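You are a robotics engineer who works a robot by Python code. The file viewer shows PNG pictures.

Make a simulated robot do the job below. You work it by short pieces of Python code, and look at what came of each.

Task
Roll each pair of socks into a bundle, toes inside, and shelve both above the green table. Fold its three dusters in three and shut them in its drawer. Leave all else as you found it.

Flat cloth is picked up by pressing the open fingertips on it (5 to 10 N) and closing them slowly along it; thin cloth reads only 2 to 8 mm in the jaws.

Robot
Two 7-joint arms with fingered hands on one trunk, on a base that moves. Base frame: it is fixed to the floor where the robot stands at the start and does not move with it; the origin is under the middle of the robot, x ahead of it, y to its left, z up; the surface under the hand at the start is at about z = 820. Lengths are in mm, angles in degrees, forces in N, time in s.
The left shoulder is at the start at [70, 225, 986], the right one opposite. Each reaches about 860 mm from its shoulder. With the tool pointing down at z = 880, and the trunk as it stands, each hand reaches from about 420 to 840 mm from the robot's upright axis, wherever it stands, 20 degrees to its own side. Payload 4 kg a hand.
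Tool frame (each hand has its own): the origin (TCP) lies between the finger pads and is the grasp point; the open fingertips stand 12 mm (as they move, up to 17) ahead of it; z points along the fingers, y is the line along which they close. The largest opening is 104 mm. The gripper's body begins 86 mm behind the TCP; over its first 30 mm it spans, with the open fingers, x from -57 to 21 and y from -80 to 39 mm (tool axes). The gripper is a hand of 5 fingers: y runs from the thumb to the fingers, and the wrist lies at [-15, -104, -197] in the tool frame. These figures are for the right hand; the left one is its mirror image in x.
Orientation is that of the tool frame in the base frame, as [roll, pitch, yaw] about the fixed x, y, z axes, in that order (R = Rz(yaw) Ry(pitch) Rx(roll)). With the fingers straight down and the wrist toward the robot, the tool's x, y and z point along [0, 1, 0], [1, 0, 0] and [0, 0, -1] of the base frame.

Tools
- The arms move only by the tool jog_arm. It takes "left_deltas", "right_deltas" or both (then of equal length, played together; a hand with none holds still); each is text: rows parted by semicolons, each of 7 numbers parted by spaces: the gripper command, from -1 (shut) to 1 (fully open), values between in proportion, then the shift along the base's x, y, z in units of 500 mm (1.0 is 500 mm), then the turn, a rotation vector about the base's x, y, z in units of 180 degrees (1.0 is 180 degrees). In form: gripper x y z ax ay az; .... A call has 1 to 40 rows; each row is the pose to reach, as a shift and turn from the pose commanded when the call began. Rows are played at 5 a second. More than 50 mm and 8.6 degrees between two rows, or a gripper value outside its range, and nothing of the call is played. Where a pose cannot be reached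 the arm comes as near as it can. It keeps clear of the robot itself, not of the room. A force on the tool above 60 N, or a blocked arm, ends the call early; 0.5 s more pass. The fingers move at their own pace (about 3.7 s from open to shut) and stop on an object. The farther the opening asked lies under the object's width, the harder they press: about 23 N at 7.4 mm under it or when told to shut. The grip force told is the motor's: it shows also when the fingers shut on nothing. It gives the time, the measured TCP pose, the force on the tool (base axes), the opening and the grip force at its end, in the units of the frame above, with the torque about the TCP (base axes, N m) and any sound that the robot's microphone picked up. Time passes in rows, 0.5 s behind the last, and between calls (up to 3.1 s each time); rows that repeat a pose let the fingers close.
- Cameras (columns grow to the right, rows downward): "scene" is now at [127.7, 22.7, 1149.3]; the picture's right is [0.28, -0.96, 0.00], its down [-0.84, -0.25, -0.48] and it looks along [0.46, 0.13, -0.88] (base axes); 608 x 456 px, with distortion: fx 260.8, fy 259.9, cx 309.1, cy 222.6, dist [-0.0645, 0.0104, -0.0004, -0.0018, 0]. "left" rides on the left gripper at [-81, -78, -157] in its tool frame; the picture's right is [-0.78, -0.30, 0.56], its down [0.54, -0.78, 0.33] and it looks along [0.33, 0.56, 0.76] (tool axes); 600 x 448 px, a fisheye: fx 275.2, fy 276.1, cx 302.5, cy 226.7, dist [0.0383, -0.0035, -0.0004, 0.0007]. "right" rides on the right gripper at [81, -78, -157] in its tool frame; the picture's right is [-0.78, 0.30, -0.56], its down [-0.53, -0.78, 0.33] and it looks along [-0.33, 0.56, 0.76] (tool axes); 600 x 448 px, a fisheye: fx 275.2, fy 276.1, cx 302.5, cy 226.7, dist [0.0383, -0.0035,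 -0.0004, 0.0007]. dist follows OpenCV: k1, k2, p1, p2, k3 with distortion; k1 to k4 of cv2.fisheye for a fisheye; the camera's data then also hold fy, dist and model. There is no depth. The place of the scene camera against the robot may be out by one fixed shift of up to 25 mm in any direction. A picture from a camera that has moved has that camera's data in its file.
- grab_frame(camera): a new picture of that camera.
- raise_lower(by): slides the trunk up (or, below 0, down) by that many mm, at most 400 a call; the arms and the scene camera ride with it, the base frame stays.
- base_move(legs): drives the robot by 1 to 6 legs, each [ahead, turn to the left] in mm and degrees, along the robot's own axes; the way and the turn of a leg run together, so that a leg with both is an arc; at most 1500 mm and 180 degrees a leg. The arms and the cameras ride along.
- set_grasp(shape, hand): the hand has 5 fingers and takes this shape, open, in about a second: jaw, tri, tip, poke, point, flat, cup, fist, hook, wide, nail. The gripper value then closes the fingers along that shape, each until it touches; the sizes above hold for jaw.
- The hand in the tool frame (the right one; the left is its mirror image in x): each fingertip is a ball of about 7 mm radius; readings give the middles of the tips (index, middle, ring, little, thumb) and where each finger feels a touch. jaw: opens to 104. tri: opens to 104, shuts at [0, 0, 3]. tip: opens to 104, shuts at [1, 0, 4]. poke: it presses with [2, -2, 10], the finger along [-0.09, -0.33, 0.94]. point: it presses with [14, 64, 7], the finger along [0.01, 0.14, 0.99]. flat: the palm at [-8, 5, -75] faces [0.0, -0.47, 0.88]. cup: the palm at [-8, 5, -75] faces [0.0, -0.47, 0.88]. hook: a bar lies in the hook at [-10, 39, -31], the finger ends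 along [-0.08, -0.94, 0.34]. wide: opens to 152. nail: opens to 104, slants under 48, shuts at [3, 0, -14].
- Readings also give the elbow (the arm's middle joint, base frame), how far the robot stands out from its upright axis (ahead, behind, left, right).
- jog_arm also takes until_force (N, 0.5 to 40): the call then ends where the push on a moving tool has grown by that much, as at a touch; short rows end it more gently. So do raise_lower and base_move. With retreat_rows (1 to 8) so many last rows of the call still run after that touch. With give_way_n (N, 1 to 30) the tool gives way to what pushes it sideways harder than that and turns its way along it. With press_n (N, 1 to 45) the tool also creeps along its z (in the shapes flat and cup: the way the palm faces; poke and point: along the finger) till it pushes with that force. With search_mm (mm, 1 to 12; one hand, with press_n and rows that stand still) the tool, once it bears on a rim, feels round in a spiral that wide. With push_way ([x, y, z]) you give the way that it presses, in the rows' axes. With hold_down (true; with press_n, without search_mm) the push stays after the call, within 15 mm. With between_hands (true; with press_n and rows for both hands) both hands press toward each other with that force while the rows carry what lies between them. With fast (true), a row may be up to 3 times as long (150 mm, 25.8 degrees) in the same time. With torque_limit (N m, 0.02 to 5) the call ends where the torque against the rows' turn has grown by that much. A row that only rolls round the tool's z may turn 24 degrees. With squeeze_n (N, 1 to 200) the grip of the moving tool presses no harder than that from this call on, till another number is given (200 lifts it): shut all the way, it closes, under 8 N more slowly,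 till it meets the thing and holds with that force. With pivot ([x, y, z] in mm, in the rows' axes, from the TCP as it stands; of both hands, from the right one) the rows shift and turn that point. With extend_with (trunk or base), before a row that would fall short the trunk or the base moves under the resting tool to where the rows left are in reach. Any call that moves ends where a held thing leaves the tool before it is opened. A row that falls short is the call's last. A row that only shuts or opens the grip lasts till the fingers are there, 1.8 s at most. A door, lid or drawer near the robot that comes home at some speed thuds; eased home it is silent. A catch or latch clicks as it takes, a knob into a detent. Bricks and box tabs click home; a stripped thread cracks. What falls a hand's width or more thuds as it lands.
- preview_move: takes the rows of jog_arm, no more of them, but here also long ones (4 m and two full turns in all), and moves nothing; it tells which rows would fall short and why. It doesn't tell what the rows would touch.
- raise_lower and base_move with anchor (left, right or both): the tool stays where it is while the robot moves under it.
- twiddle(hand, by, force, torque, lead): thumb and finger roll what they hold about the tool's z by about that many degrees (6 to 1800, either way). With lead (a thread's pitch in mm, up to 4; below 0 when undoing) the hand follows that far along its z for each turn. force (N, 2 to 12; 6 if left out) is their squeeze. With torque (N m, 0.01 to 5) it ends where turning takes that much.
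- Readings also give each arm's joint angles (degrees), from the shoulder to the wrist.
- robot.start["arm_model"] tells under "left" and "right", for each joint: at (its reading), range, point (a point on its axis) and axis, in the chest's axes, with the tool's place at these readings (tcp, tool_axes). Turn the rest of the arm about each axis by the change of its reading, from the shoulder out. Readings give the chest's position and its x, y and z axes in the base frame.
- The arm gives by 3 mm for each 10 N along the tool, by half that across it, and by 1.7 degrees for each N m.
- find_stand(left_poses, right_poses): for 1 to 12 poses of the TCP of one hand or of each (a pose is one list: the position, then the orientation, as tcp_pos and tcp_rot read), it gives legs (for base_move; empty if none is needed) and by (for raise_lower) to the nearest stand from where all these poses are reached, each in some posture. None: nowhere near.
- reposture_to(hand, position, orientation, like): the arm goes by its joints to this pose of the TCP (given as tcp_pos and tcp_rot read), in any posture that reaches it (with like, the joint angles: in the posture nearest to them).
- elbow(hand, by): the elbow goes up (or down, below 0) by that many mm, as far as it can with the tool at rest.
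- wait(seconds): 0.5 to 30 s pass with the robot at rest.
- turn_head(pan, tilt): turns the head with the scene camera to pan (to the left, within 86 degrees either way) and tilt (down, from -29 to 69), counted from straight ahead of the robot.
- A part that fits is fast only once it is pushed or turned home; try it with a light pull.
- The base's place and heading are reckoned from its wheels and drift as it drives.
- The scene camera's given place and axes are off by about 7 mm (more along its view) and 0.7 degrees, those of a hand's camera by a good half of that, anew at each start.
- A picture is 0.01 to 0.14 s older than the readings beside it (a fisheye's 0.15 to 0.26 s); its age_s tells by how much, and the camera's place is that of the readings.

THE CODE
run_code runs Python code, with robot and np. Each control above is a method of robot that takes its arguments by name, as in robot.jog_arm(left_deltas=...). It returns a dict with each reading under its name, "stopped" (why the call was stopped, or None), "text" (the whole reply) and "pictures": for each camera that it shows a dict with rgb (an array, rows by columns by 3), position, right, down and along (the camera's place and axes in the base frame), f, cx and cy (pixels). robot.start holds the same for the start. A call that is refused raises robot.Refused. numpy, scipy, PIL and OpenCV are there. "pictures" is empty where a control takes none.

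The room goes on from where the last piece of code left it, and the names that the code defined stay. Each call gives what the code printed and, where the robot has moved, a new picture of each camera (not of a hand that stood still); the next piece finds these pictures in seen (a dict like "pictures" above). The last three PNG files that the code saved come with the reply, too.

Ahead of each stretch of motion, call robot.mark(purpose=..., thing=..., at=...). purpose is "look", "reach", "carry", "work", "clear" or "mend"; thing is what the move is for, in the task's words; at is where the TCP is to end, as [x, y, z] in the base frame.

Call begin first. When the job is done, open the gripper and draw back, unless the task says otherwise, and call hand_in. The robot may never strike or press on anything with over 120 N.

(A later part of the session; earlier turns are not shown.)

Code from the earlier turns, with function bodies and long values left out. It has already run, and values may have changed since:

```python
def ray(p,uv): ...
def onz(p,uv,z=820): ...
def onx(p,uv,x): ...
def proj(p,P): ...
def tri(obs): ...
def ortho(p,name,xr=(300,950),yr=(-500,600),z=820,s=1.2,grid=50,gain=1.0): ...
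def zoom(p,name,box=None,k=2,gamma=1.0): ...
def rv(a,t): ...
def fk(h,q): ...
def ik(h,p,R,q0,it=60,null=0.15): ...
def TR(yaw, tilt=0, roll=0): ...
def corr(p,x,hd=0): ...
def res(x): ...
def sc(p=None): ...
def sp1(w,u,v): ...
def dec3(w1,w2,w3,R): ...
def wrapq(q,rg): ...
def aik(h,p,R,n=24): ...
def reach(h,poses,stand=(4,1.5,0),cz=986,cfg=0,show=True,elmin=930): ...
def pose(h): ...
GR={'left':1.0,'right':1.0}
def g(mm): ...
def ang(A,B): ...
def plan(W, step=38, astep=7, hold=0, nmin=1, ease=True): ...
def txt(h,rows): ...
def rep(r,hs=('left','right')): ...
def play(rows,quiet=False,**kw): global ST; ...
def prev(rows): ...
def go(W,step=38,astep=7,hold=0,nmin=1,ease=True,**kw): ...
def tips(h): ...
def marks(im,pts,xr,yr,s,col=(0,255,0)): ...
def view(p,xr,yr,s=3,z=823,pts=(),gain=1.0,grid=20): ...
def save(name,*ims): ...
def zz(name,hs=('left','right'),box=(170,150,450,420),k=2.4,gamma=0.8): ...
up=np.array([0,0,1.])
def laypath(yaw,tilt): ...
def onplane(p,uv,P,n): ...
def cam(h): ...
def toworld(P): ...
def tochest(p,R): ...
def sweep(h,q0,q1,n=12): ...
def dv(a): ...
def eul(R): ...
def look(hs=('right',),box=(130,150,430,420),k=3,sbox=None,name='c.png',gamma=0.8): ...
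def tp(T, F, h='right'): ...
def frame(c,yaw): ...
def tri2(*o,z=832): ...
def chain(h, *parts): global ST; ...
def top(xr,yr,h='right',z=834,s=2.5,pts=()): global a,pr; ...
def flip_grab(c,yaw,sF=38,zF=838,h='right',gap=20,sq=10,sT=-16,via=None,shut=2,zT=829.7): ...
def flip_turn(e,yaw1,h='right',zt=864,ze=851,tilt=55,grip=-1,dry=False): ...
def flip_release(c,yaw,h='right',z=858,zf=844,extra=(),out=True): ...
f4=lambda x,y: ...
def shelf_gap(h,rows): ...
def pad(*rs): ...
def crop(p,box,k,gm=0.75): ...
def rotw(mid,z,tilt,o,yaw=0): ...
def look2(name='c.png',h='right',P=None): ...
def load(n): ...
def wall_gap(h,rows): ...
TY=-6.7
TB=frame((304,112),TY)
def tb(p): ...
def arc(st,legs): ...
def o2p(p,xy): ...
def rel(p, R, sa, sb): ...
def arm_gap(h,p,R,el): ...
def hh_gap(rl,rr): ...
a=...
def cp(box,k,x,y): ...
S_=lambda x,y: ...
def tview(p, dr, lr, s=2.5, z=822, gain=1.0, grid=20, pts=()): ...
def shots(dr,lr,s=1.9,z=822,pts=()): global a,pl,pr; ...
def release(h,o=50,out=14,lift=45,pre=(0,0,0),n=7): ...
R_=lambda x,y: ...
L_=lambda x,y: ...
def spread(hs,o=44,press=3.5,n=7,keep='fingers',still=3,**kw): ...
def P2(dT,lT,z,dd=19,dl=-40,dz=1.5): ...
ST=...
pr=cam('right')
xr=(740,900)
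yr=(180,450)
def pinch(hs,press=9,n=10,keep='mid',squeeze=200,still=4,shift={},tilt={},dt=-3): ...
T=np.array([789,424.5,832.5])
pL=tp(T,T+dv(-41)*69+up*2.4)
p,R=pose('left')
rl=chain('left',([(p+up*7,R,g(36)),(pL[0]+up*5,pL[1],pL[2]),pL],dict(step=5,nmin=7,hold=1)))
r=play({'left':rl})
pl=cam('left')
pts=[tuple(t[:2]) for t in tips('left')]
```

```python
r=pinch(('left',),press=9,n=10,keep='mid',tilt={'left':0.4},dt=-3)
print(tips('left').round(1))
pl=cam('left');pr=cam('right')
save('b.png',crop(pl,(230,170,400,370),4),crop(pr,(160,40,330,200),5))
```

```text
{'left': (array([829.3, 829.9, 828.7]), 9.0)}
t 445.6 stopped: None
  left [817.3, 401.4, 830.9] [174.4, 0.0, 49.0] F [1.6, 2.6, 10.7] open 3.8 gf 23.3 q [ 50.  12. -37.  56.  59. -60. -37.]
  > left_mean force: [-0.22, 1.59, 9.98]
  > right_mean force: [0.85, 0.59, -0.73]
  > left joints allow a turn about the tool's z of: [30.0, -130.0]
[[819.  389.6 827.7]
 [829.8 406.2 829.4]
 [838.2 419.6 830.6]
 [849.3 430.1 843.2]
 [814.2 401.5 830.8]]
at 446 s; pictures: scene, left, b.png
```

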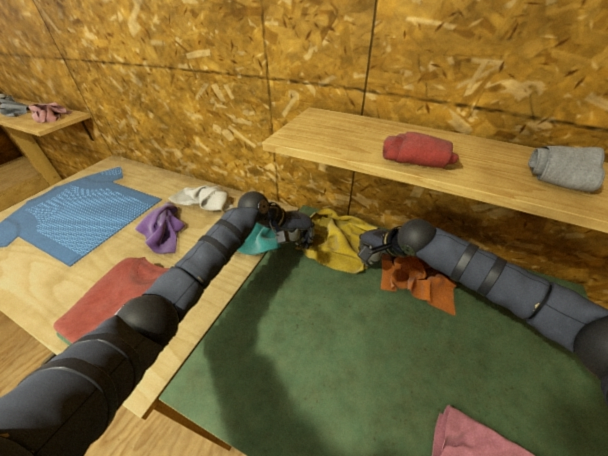

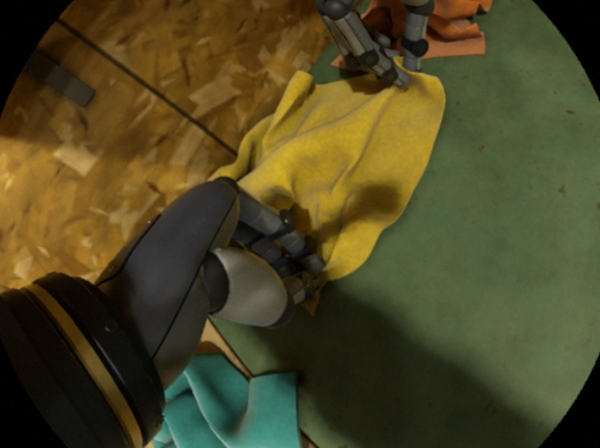

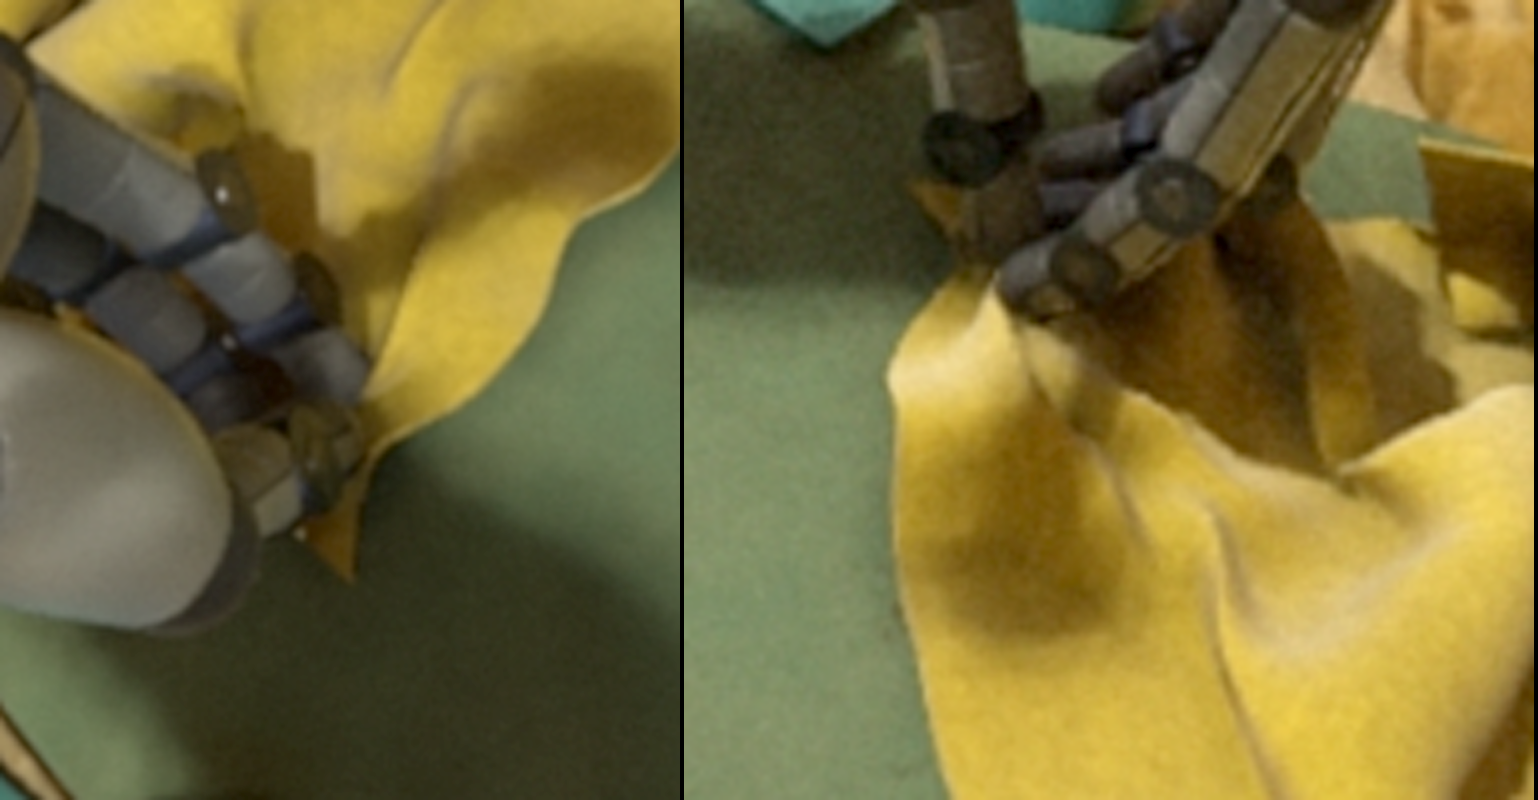

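```python
GR['left']=-1;GR['right']=-1
robot.mark(purpose='carry',thing='yellow duster',at=[775,222,868])
rows=plan({'left':[((816,397,842),None,-1),((785,392,868),TR(-42,-3),-1)],'right':[((793,217,850),None,-1),((775,215,868),TR(42,-1),-1)]},step=13,astep=4,hold=1)
r=play(rows)
pl=cam('left');pr=cam('right')
save('b.png',crop(pl,(200,50,460,370),2.8),crop(pr,(160,40,400,370),2.8))
```

```text
t 448.4 stopped: None
  left [782.3, 392.4, 859.4] [177.7, 0.2, 48.0] F [0.4, 0.1, -0.2] open 0.0 gf 23.0 q [ 48.  16. -38.  70.  56. -68. -27.]
  right [775.9, 215.0, 867.1] [179.1, -0.2, 131.8] F [0.9, 0.0, -1.0] open 2.7 gf 23.1 q [ 61.  36. -72.  92.  50. -56.  28.]
  > left joints allow a turn about the tool's z of: [50.0, -140.0]
  > right joints allow a turn about the tool's z of: [160.0, -110.0]
at 449 s; pictures: scene, right, left, b.png
```

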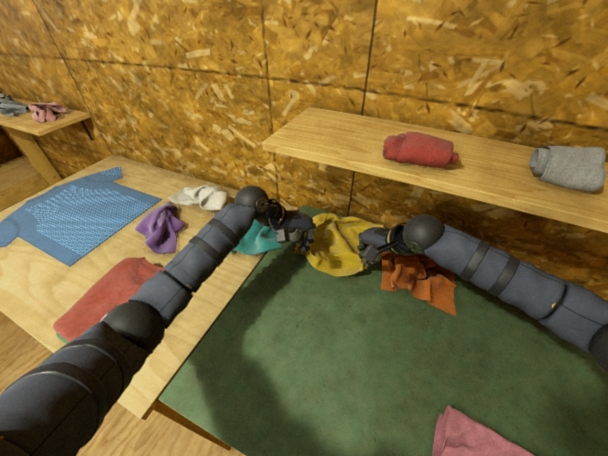

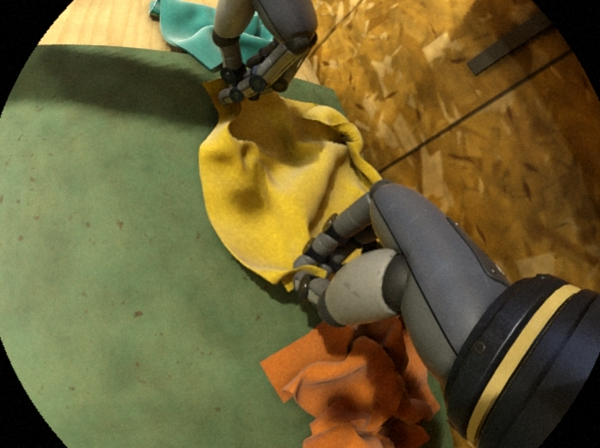

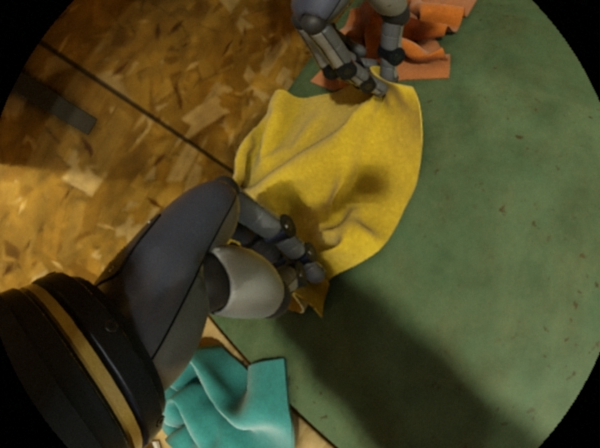

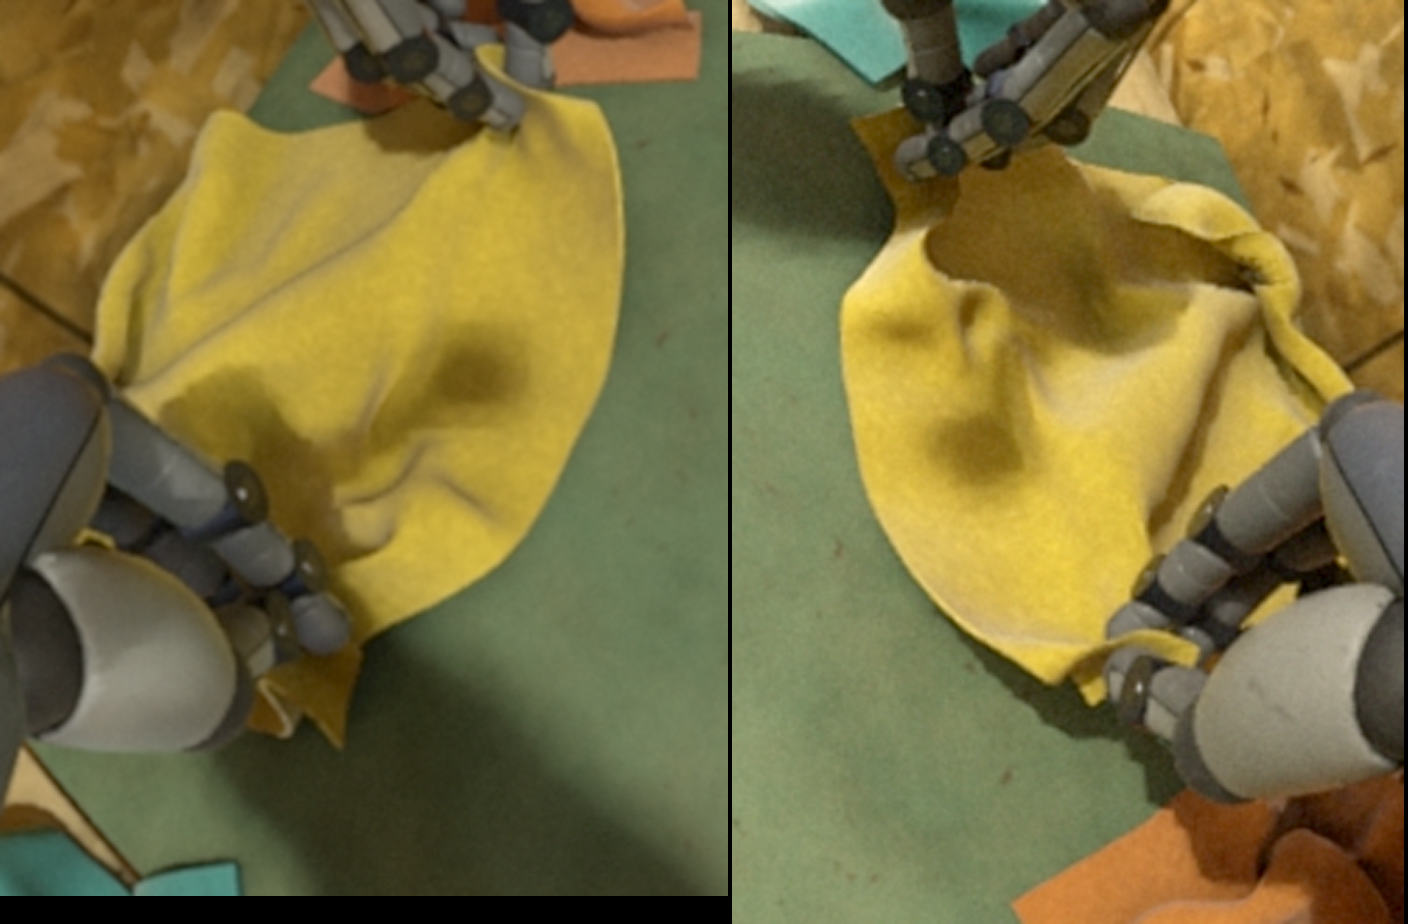

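```python
robot.mark(purpose='mend',thing='yellow duster',at=[795,398,862])
r=go({'left':[((795,398,862),TR(-35,-1),g(58))],'right':[((782,222,852),None,-1)]},nmin=9,hold=1)
pl=cam('left');pr=cam('right');xr=(730,900);yr=(300,470)
pts=[tuple(t[:2]) for h in ('left',) for t in tips(h)]
save('a.png',view(pl,xr,yr,s=5,z=822,grid=20,pts=pts,gain=1.4),view(pr,xr,yr,s=5,z=822,grid=20,pts=pts,gain=1.2))
save('b.png',crop(pl,(240,170,420,370),4.4),crop(pr,(170,50,340,220),5))
```

```text
t 450.8 stopped: None
  left [795.2, 397.7, 862.1] [179.1, 0.0, 54.9] F [-1.8, 1.7, -2.2] open 55.9 gf 0.0 q [ 49.  15. -39.  69.  51. -67. -20.]
  right [781.8, 222.3, 852.0] [179.1, -0.2, 131.8] F [-0.9, -0.8, 1.6] open 2.7 gf 23.0 q [ 60.  34. -73.  89.  49. -54.  27.]
  > left joints allow a turn about the tool's z of: [50.0, -130.0]
  > right joints allow a turn about the tool's z of: [150.0, -100.0]
at 451 s; pictures: scene, right, left, a.png, b.png
```

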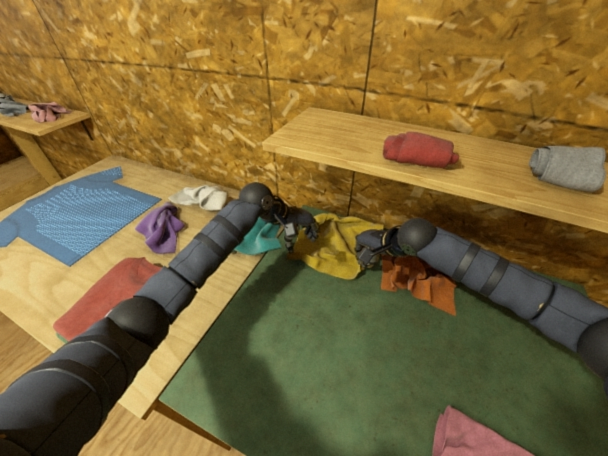

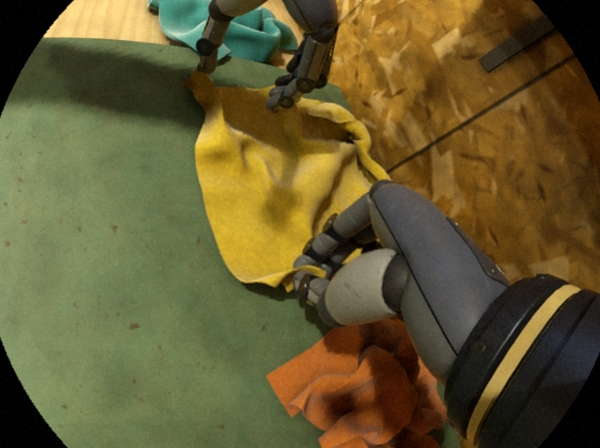

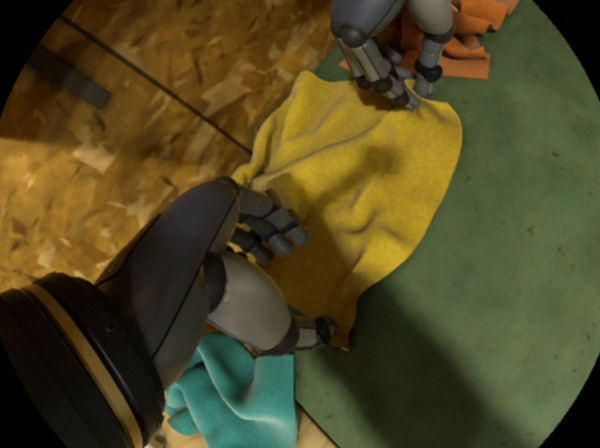

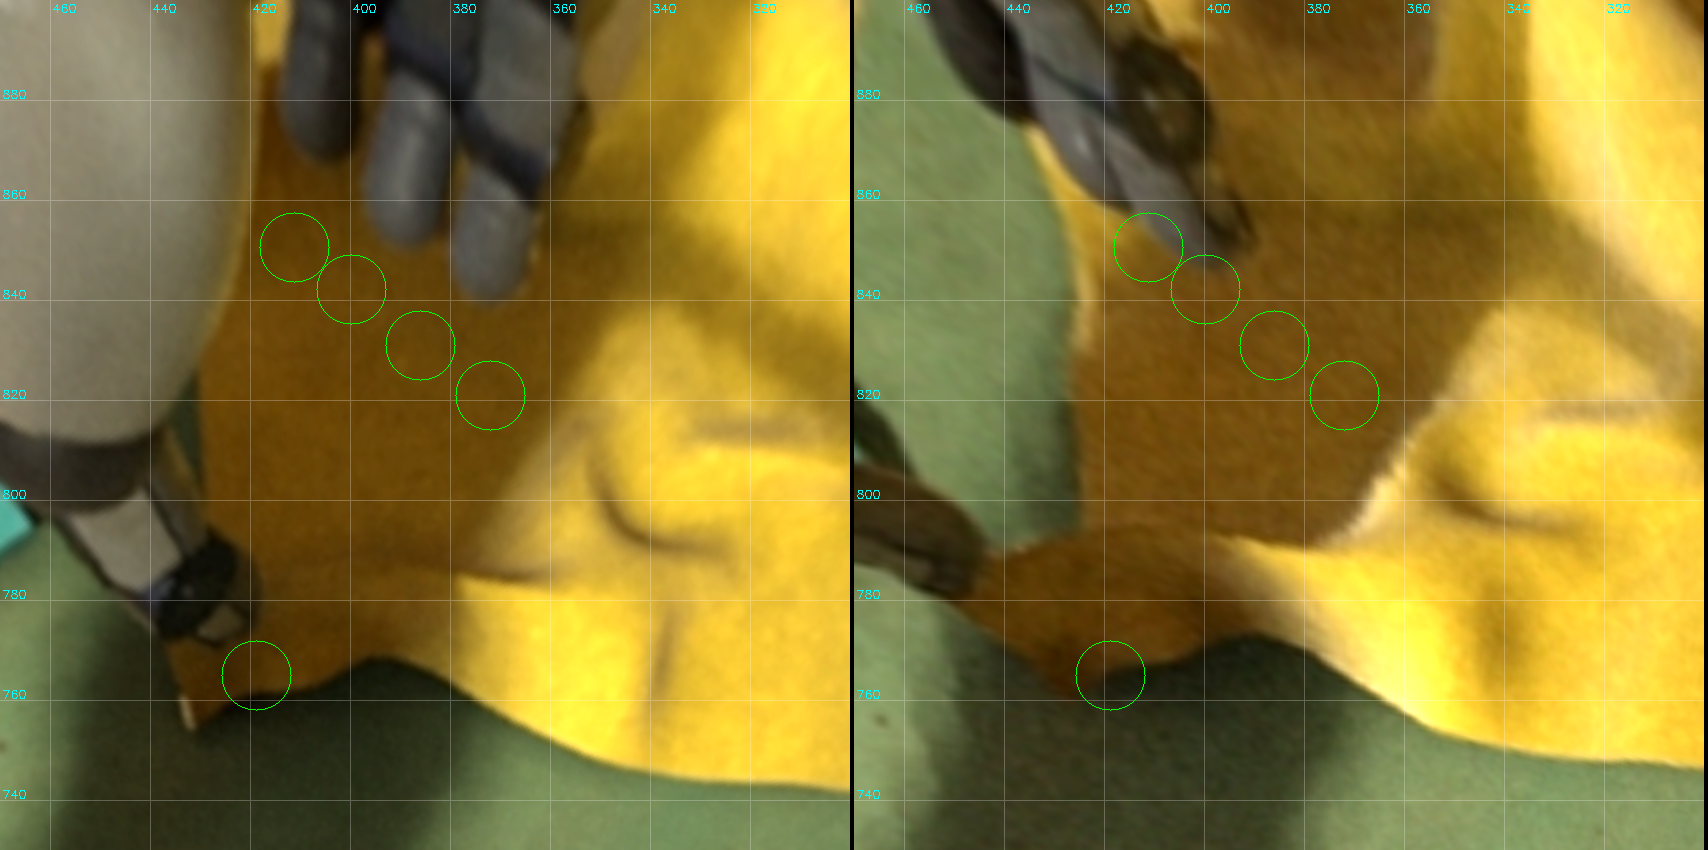

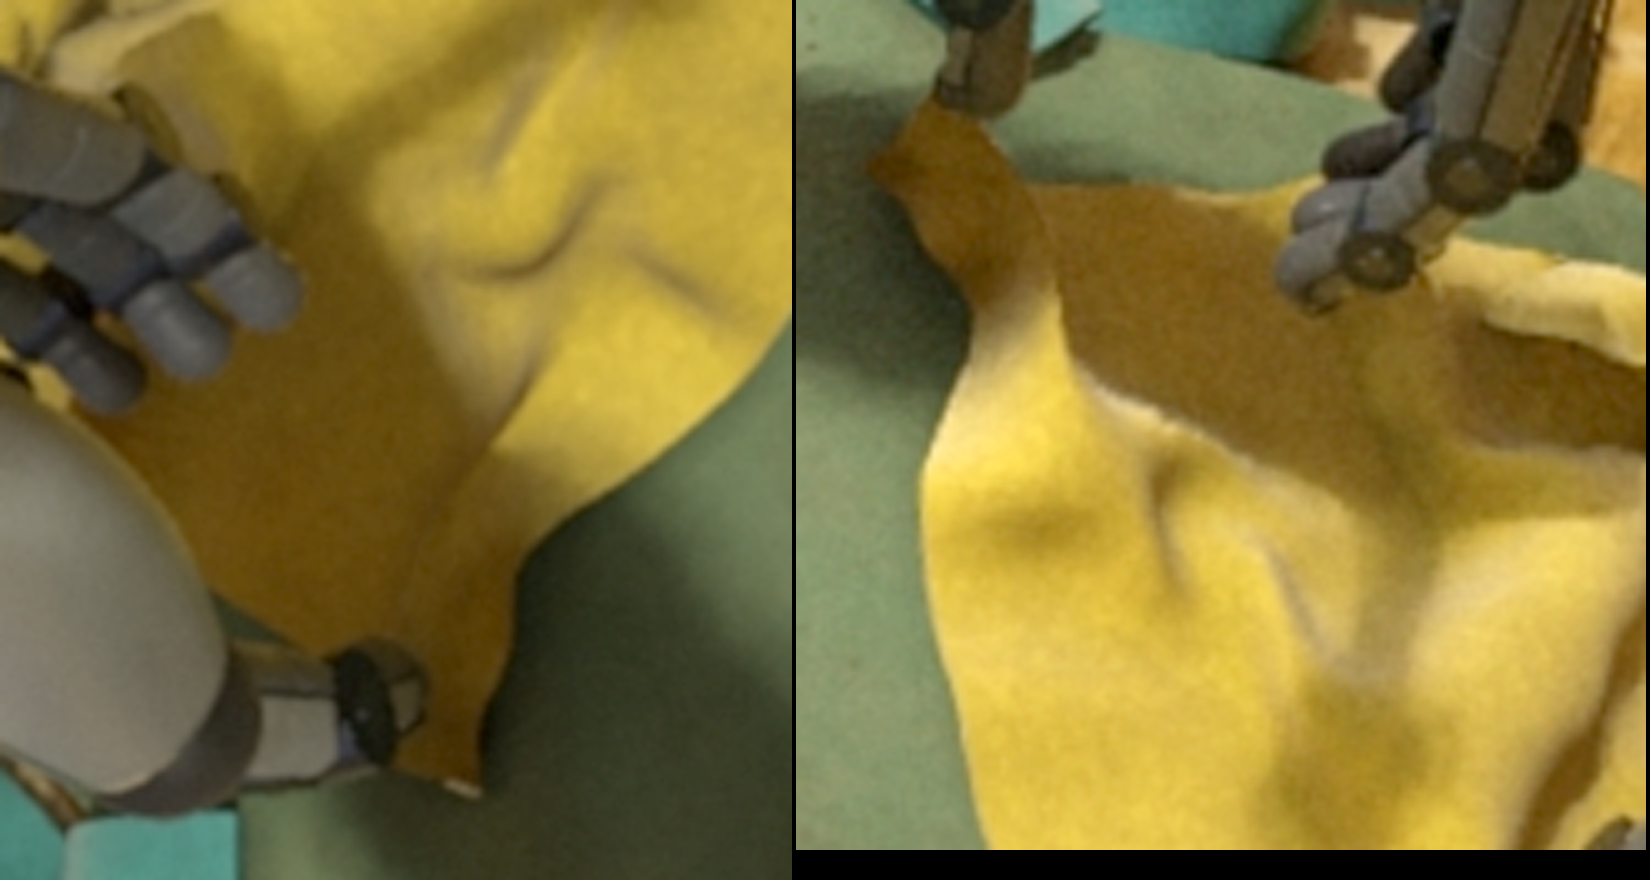

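```python
T=np.array([751,416,832.]);pL=tp(T,T+dv(-8)*60+up*1.0)
r=go({'left':[(pL[0]+up*20,pL[1],pL[2]),pL]},step=12,astep=6,quiet=True)
if not r['stopped']:
    r=pinch(('left',),press=6,n=8,keep='mid',dt=-1.5,still=3)
print(tips('left').round(1))
pl=cam('left');pr=cam('right')
save('b.png',crop(pl,(230,170,400,370),4),crop(pr,(160,40,330,200),5))
```

```text
{'left': (array([829.1, 829.4, 829.1]), 6.5)}
t 456.1 stopped: None
  left [781.7, 411.3, 830.8] [177.0, 0.1, 82.0] F [-1.0, 1.2, 6.9] open 12.5 gf 22.8 q [ 40.  16. -38.  80.  26. -65.  14.]
  > left_mean force: [-1.24, 1.24, 7.05]
  > right_mean force: [-1.12, -0.78, -0.46]
  > left joints allow a turn about the tool's z of: [80.0, -110.0]
[[793.5 403.8 828.4]
 [794.7 420.9 828.2]
 [793.  436.6 831.4]
 [796.4 452.1 844.3]
 [780.2 410.1 833.1]]
at 456 s; pictures: scene, left, b.png
```

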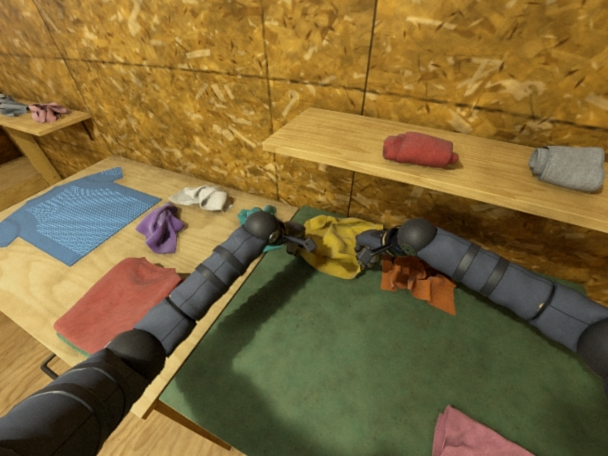

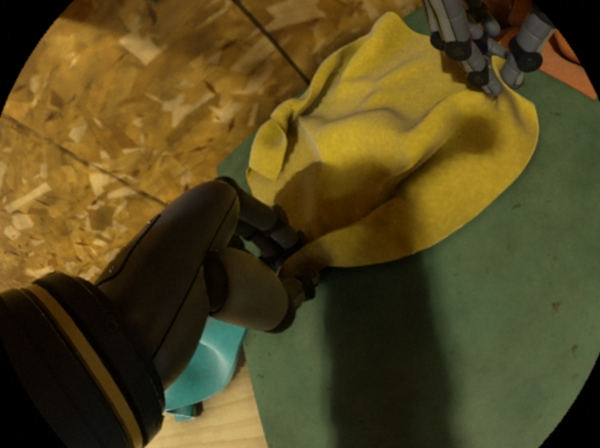

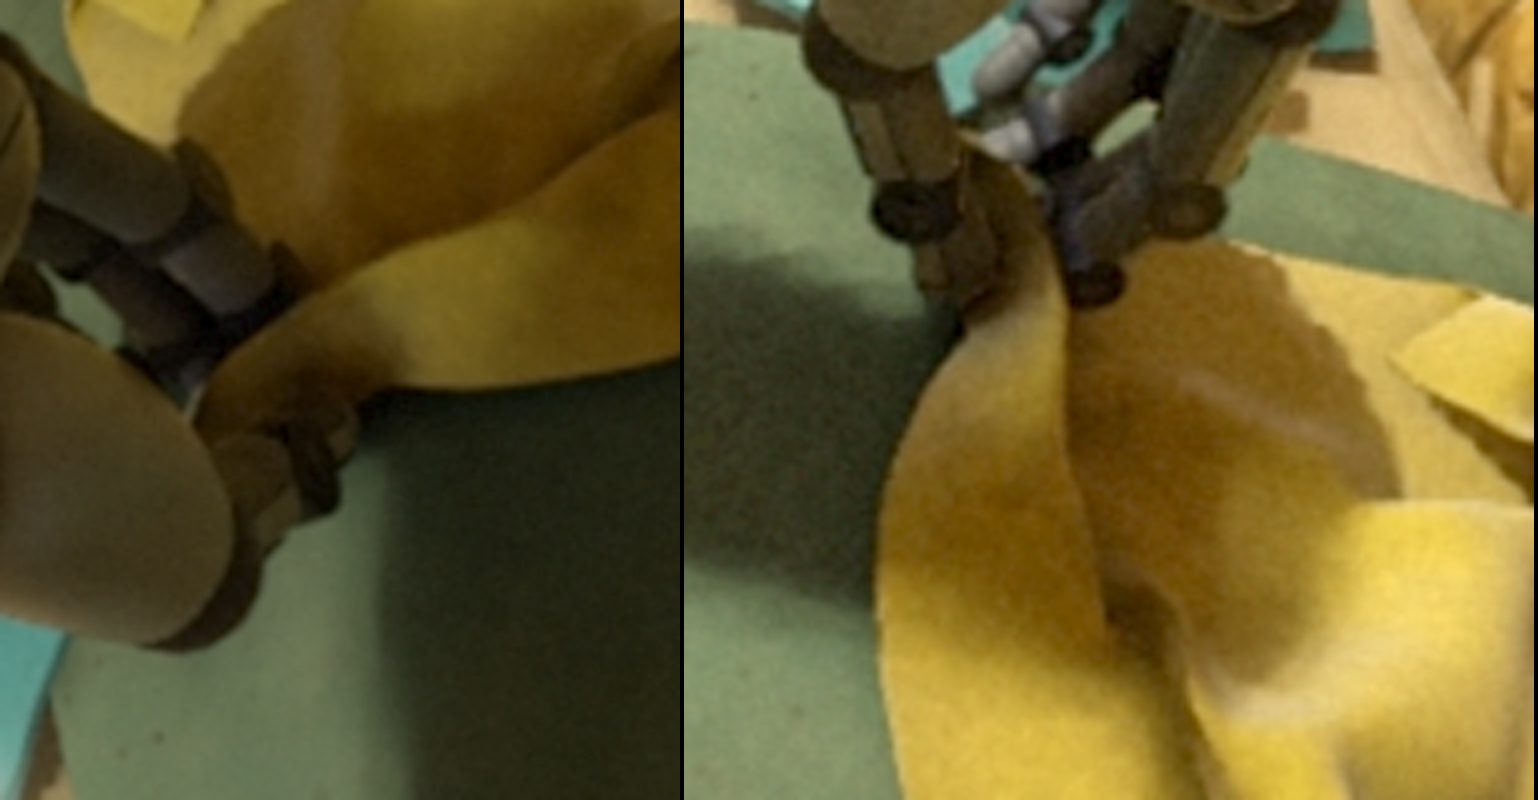

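```python
GR['left']=-1;GR['right']=-1
robot.mark(purpose='carry',thing='yellow duster',at=[530,175,878])
rows=plan({'left':[((780,413,845),None,-1),((760,422,878),TR(-10,-2),-1)],'right':[((778,223,858),None,-1),((758,228,878),TR(40,-1),-1)]},step=15,astep=4)
r=play(rows)
if not r['stopped'] and min(ST['left_opening'],ST['right_opening'])>1.5:
    ST=robot.base_move(legs=[[-250,0]]);rep(ST);print(ST['robot x, y, heading'],tb(ST['robot x, y, heading']),tb(pose('left')[0]),tb(pose('right')[0]))
shots((120,520),(40,400),s=1.6)
```

```text
t 457.8 stopped: None
  left [759.1, 422.4, 873.0] [178.9, -0.2, 80.2] F [-0.1, 0.1, -1.5] open 6.8 gf 23.2 q [ 41.  19. -36.  88.  30. -74.  14.]
  right [758.9, 228.5, 877.9] [179.0, -0.2, 130.4] F [0.6, -0.7, -1.6] open 2.7 gf 22.8 q [ 61.  35. -73.  96.  47. -59.  34.]
  > left joints allow a turn about the tool's z of: [100.0, -130.0]
  > right joints allow a turn about the tool's z of: [170.0, -130.0]
t 460.1 stopped: None
  left [509.9, 373.8, 873.7] [178.6, -0.2, 80.5] F [0.1, 3.2, -2.0] open 6.5 gf 22.6 q [ 41.  19. -36.  88.  30. -73.  14.]
  right [510.7, 179.6, 878.4] [179.0, -0.2, 130.7] F [0.0, -0.4, -0.3] open 2.7 gf 22.9 q [ 61.  35. -73.  96.  47. -59.  34.]
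[-84.0, 135.3, 12.3] [-388.1  -22.1] [173.9 284. ] [197.4  91.3]
at 460 s; pictures: scene, right, left, a.png, b.png, c.png
```

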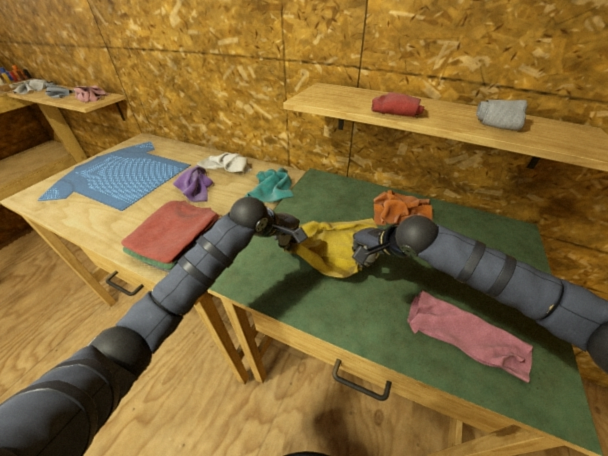

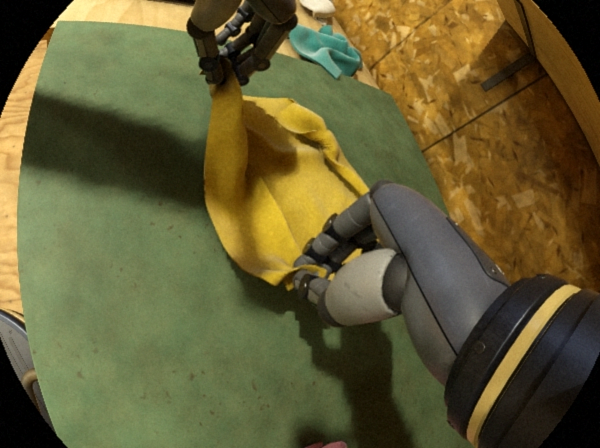

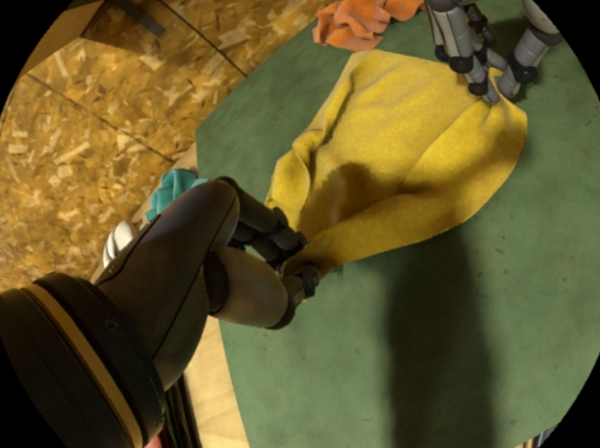

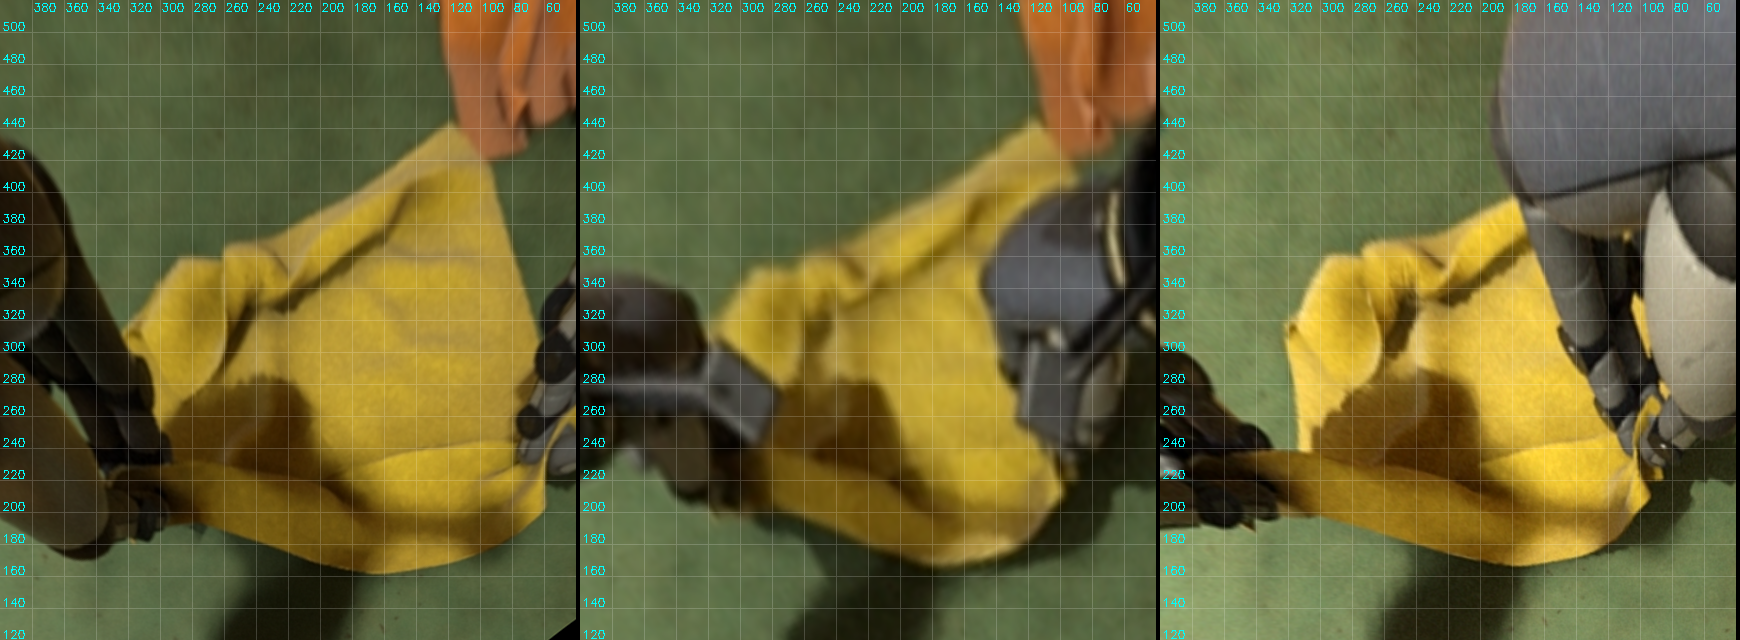

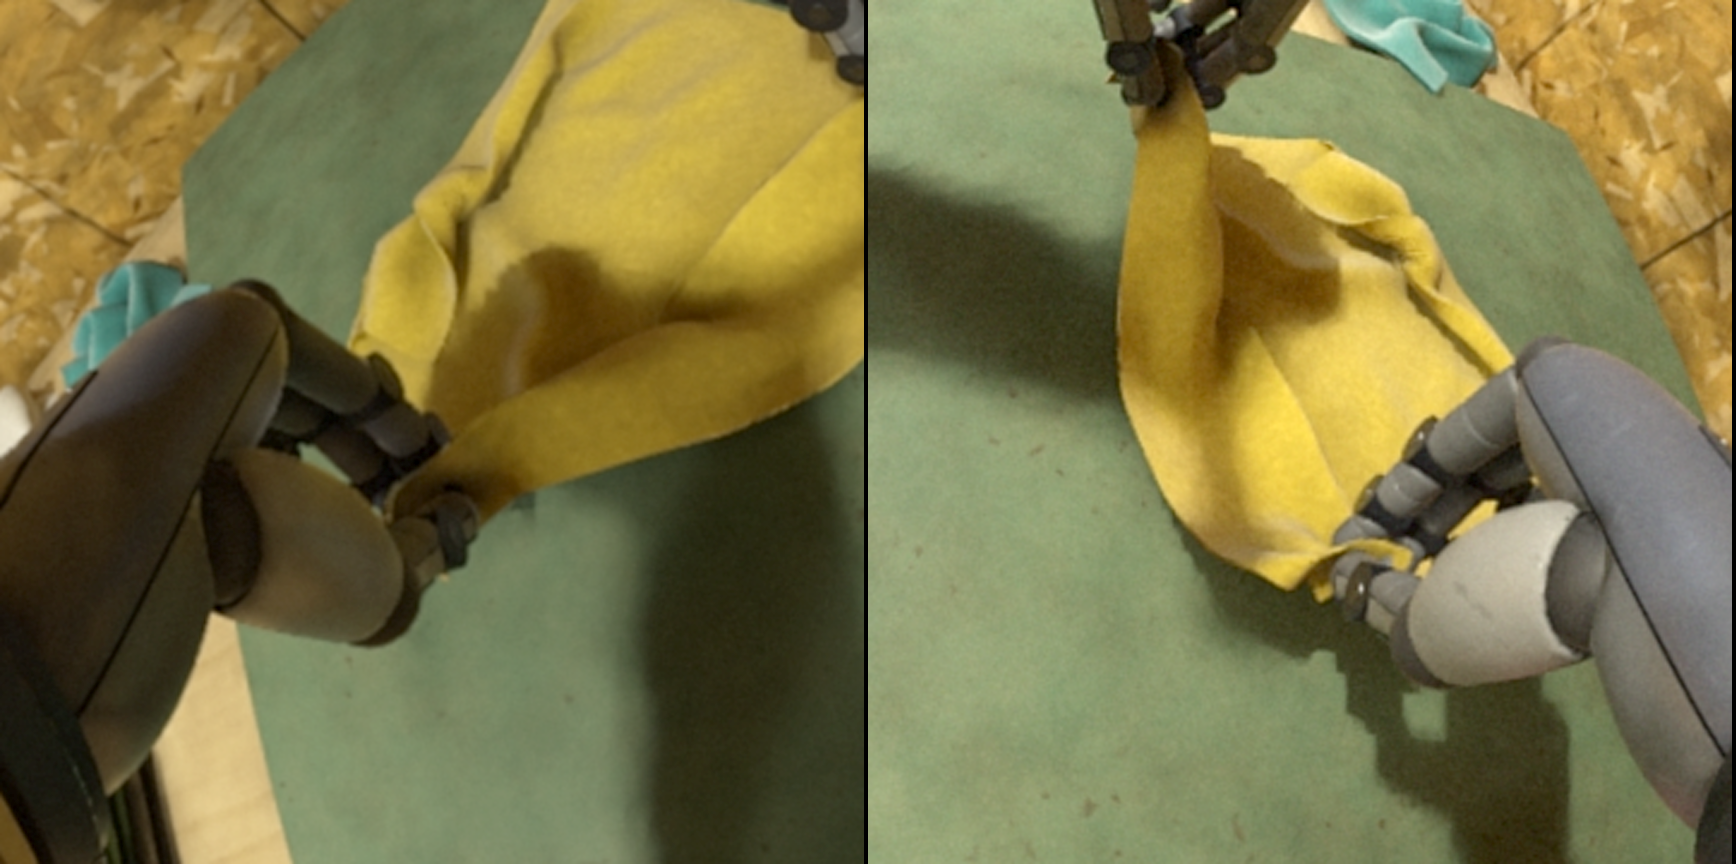

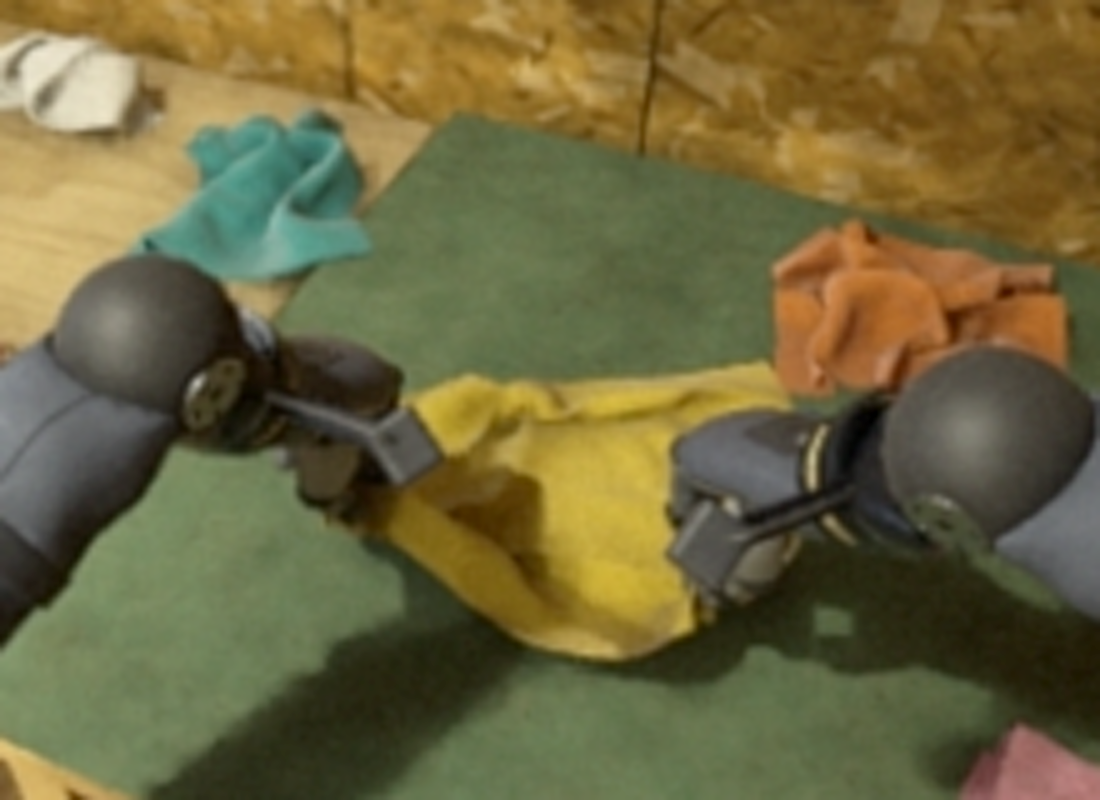

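```python
robot.mark(purpose='work',thing='yellow duster',at=list(TB(275,1100,15).round()))
W={'left':[(TB(215,985,270),TR(TY-4,-2),-1),(TB(272,1102,219),TR(TY-6,-8),-1)],'right':[(TB(228,985,71),TR(TY+46,-1),-1),(TB(276,1100,15),TR(TY+45,-4),-1)]}
rows=plan(W,step=30,astep=5,hold=2);pv=prev(rows);print([(shelf_gap(h,rows[h])) for h in rows],hh_gap(rows['left'],rows['right']))
def hangshots():
    global a,pl,pr
    a=sc();pl=cam('left');pr=cam('right')
    u,v=proj(a,(pose('left')[0]+pose('right')[0])/2-up*120)[0].astype(int);u=np.clip(u,130,478);v=np.clip(v,110,346)
    zoom(a,'c.png',(u-130,v-110,u+130,v+110),4,0.8)
    save('b.png',crop(pl,(190,40,550,420),2.4),crop(pr,(70,20,430,420),2.4));return (u-130,v-110)
if 'every row' in pv['text']:
    r=play(rows);print(hangshots())
```

```text
13 rows: every row is in reach
left fingertips at the last pose, as now bent (base frame): [[612.0, 290.0, 1099.0], [611.0, 307.0, 1100.0], [611.0, 323.0, 1102.0], [615.0, 339.0, 1115.0], [600.0, 296.0, 1102.0]]
right fingertips at the last pose, as now bent (base frame): [[588.0, 103.0, 1096.0], [593.0, 89.0, 1097.0], [600.0, 75.0, 1100.0], [611.0, 64.0, 1112.0], [580.0, 93.0, 1099.0]]
[125, 96] 69
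t 463.3 stopped: None
  left [600.5, 298.2, 1100.8] [172.1, 0.0, 77.1] F [-0.9, 1.4, -1.4] open 6.5 gf 23.0 q [ 72.   6. -38.  71.  37. -82.  14.]
  right [580.8, 94.4, 1099.2] [176.3, 0.2, 128.2] F [0.6, 0.6, -0.4] open 2.7 gf 23.1 q [ 81.  42. -61.  91.  70. -74.  18.]
  > left_mean force: [-0.12, 2.07, -2.08]
  > right_mean force: [0.06, 0.73, -0.84]
  > left joints allow a turn about the tool's z of: [60.0, -90.0]
  > right joints allow a turn about the tool's z of: [150.0, -100.0]
(np.int64(235), np.int64(101))
at 465 s; pictures: scene, right, left, c.png, b.png
```

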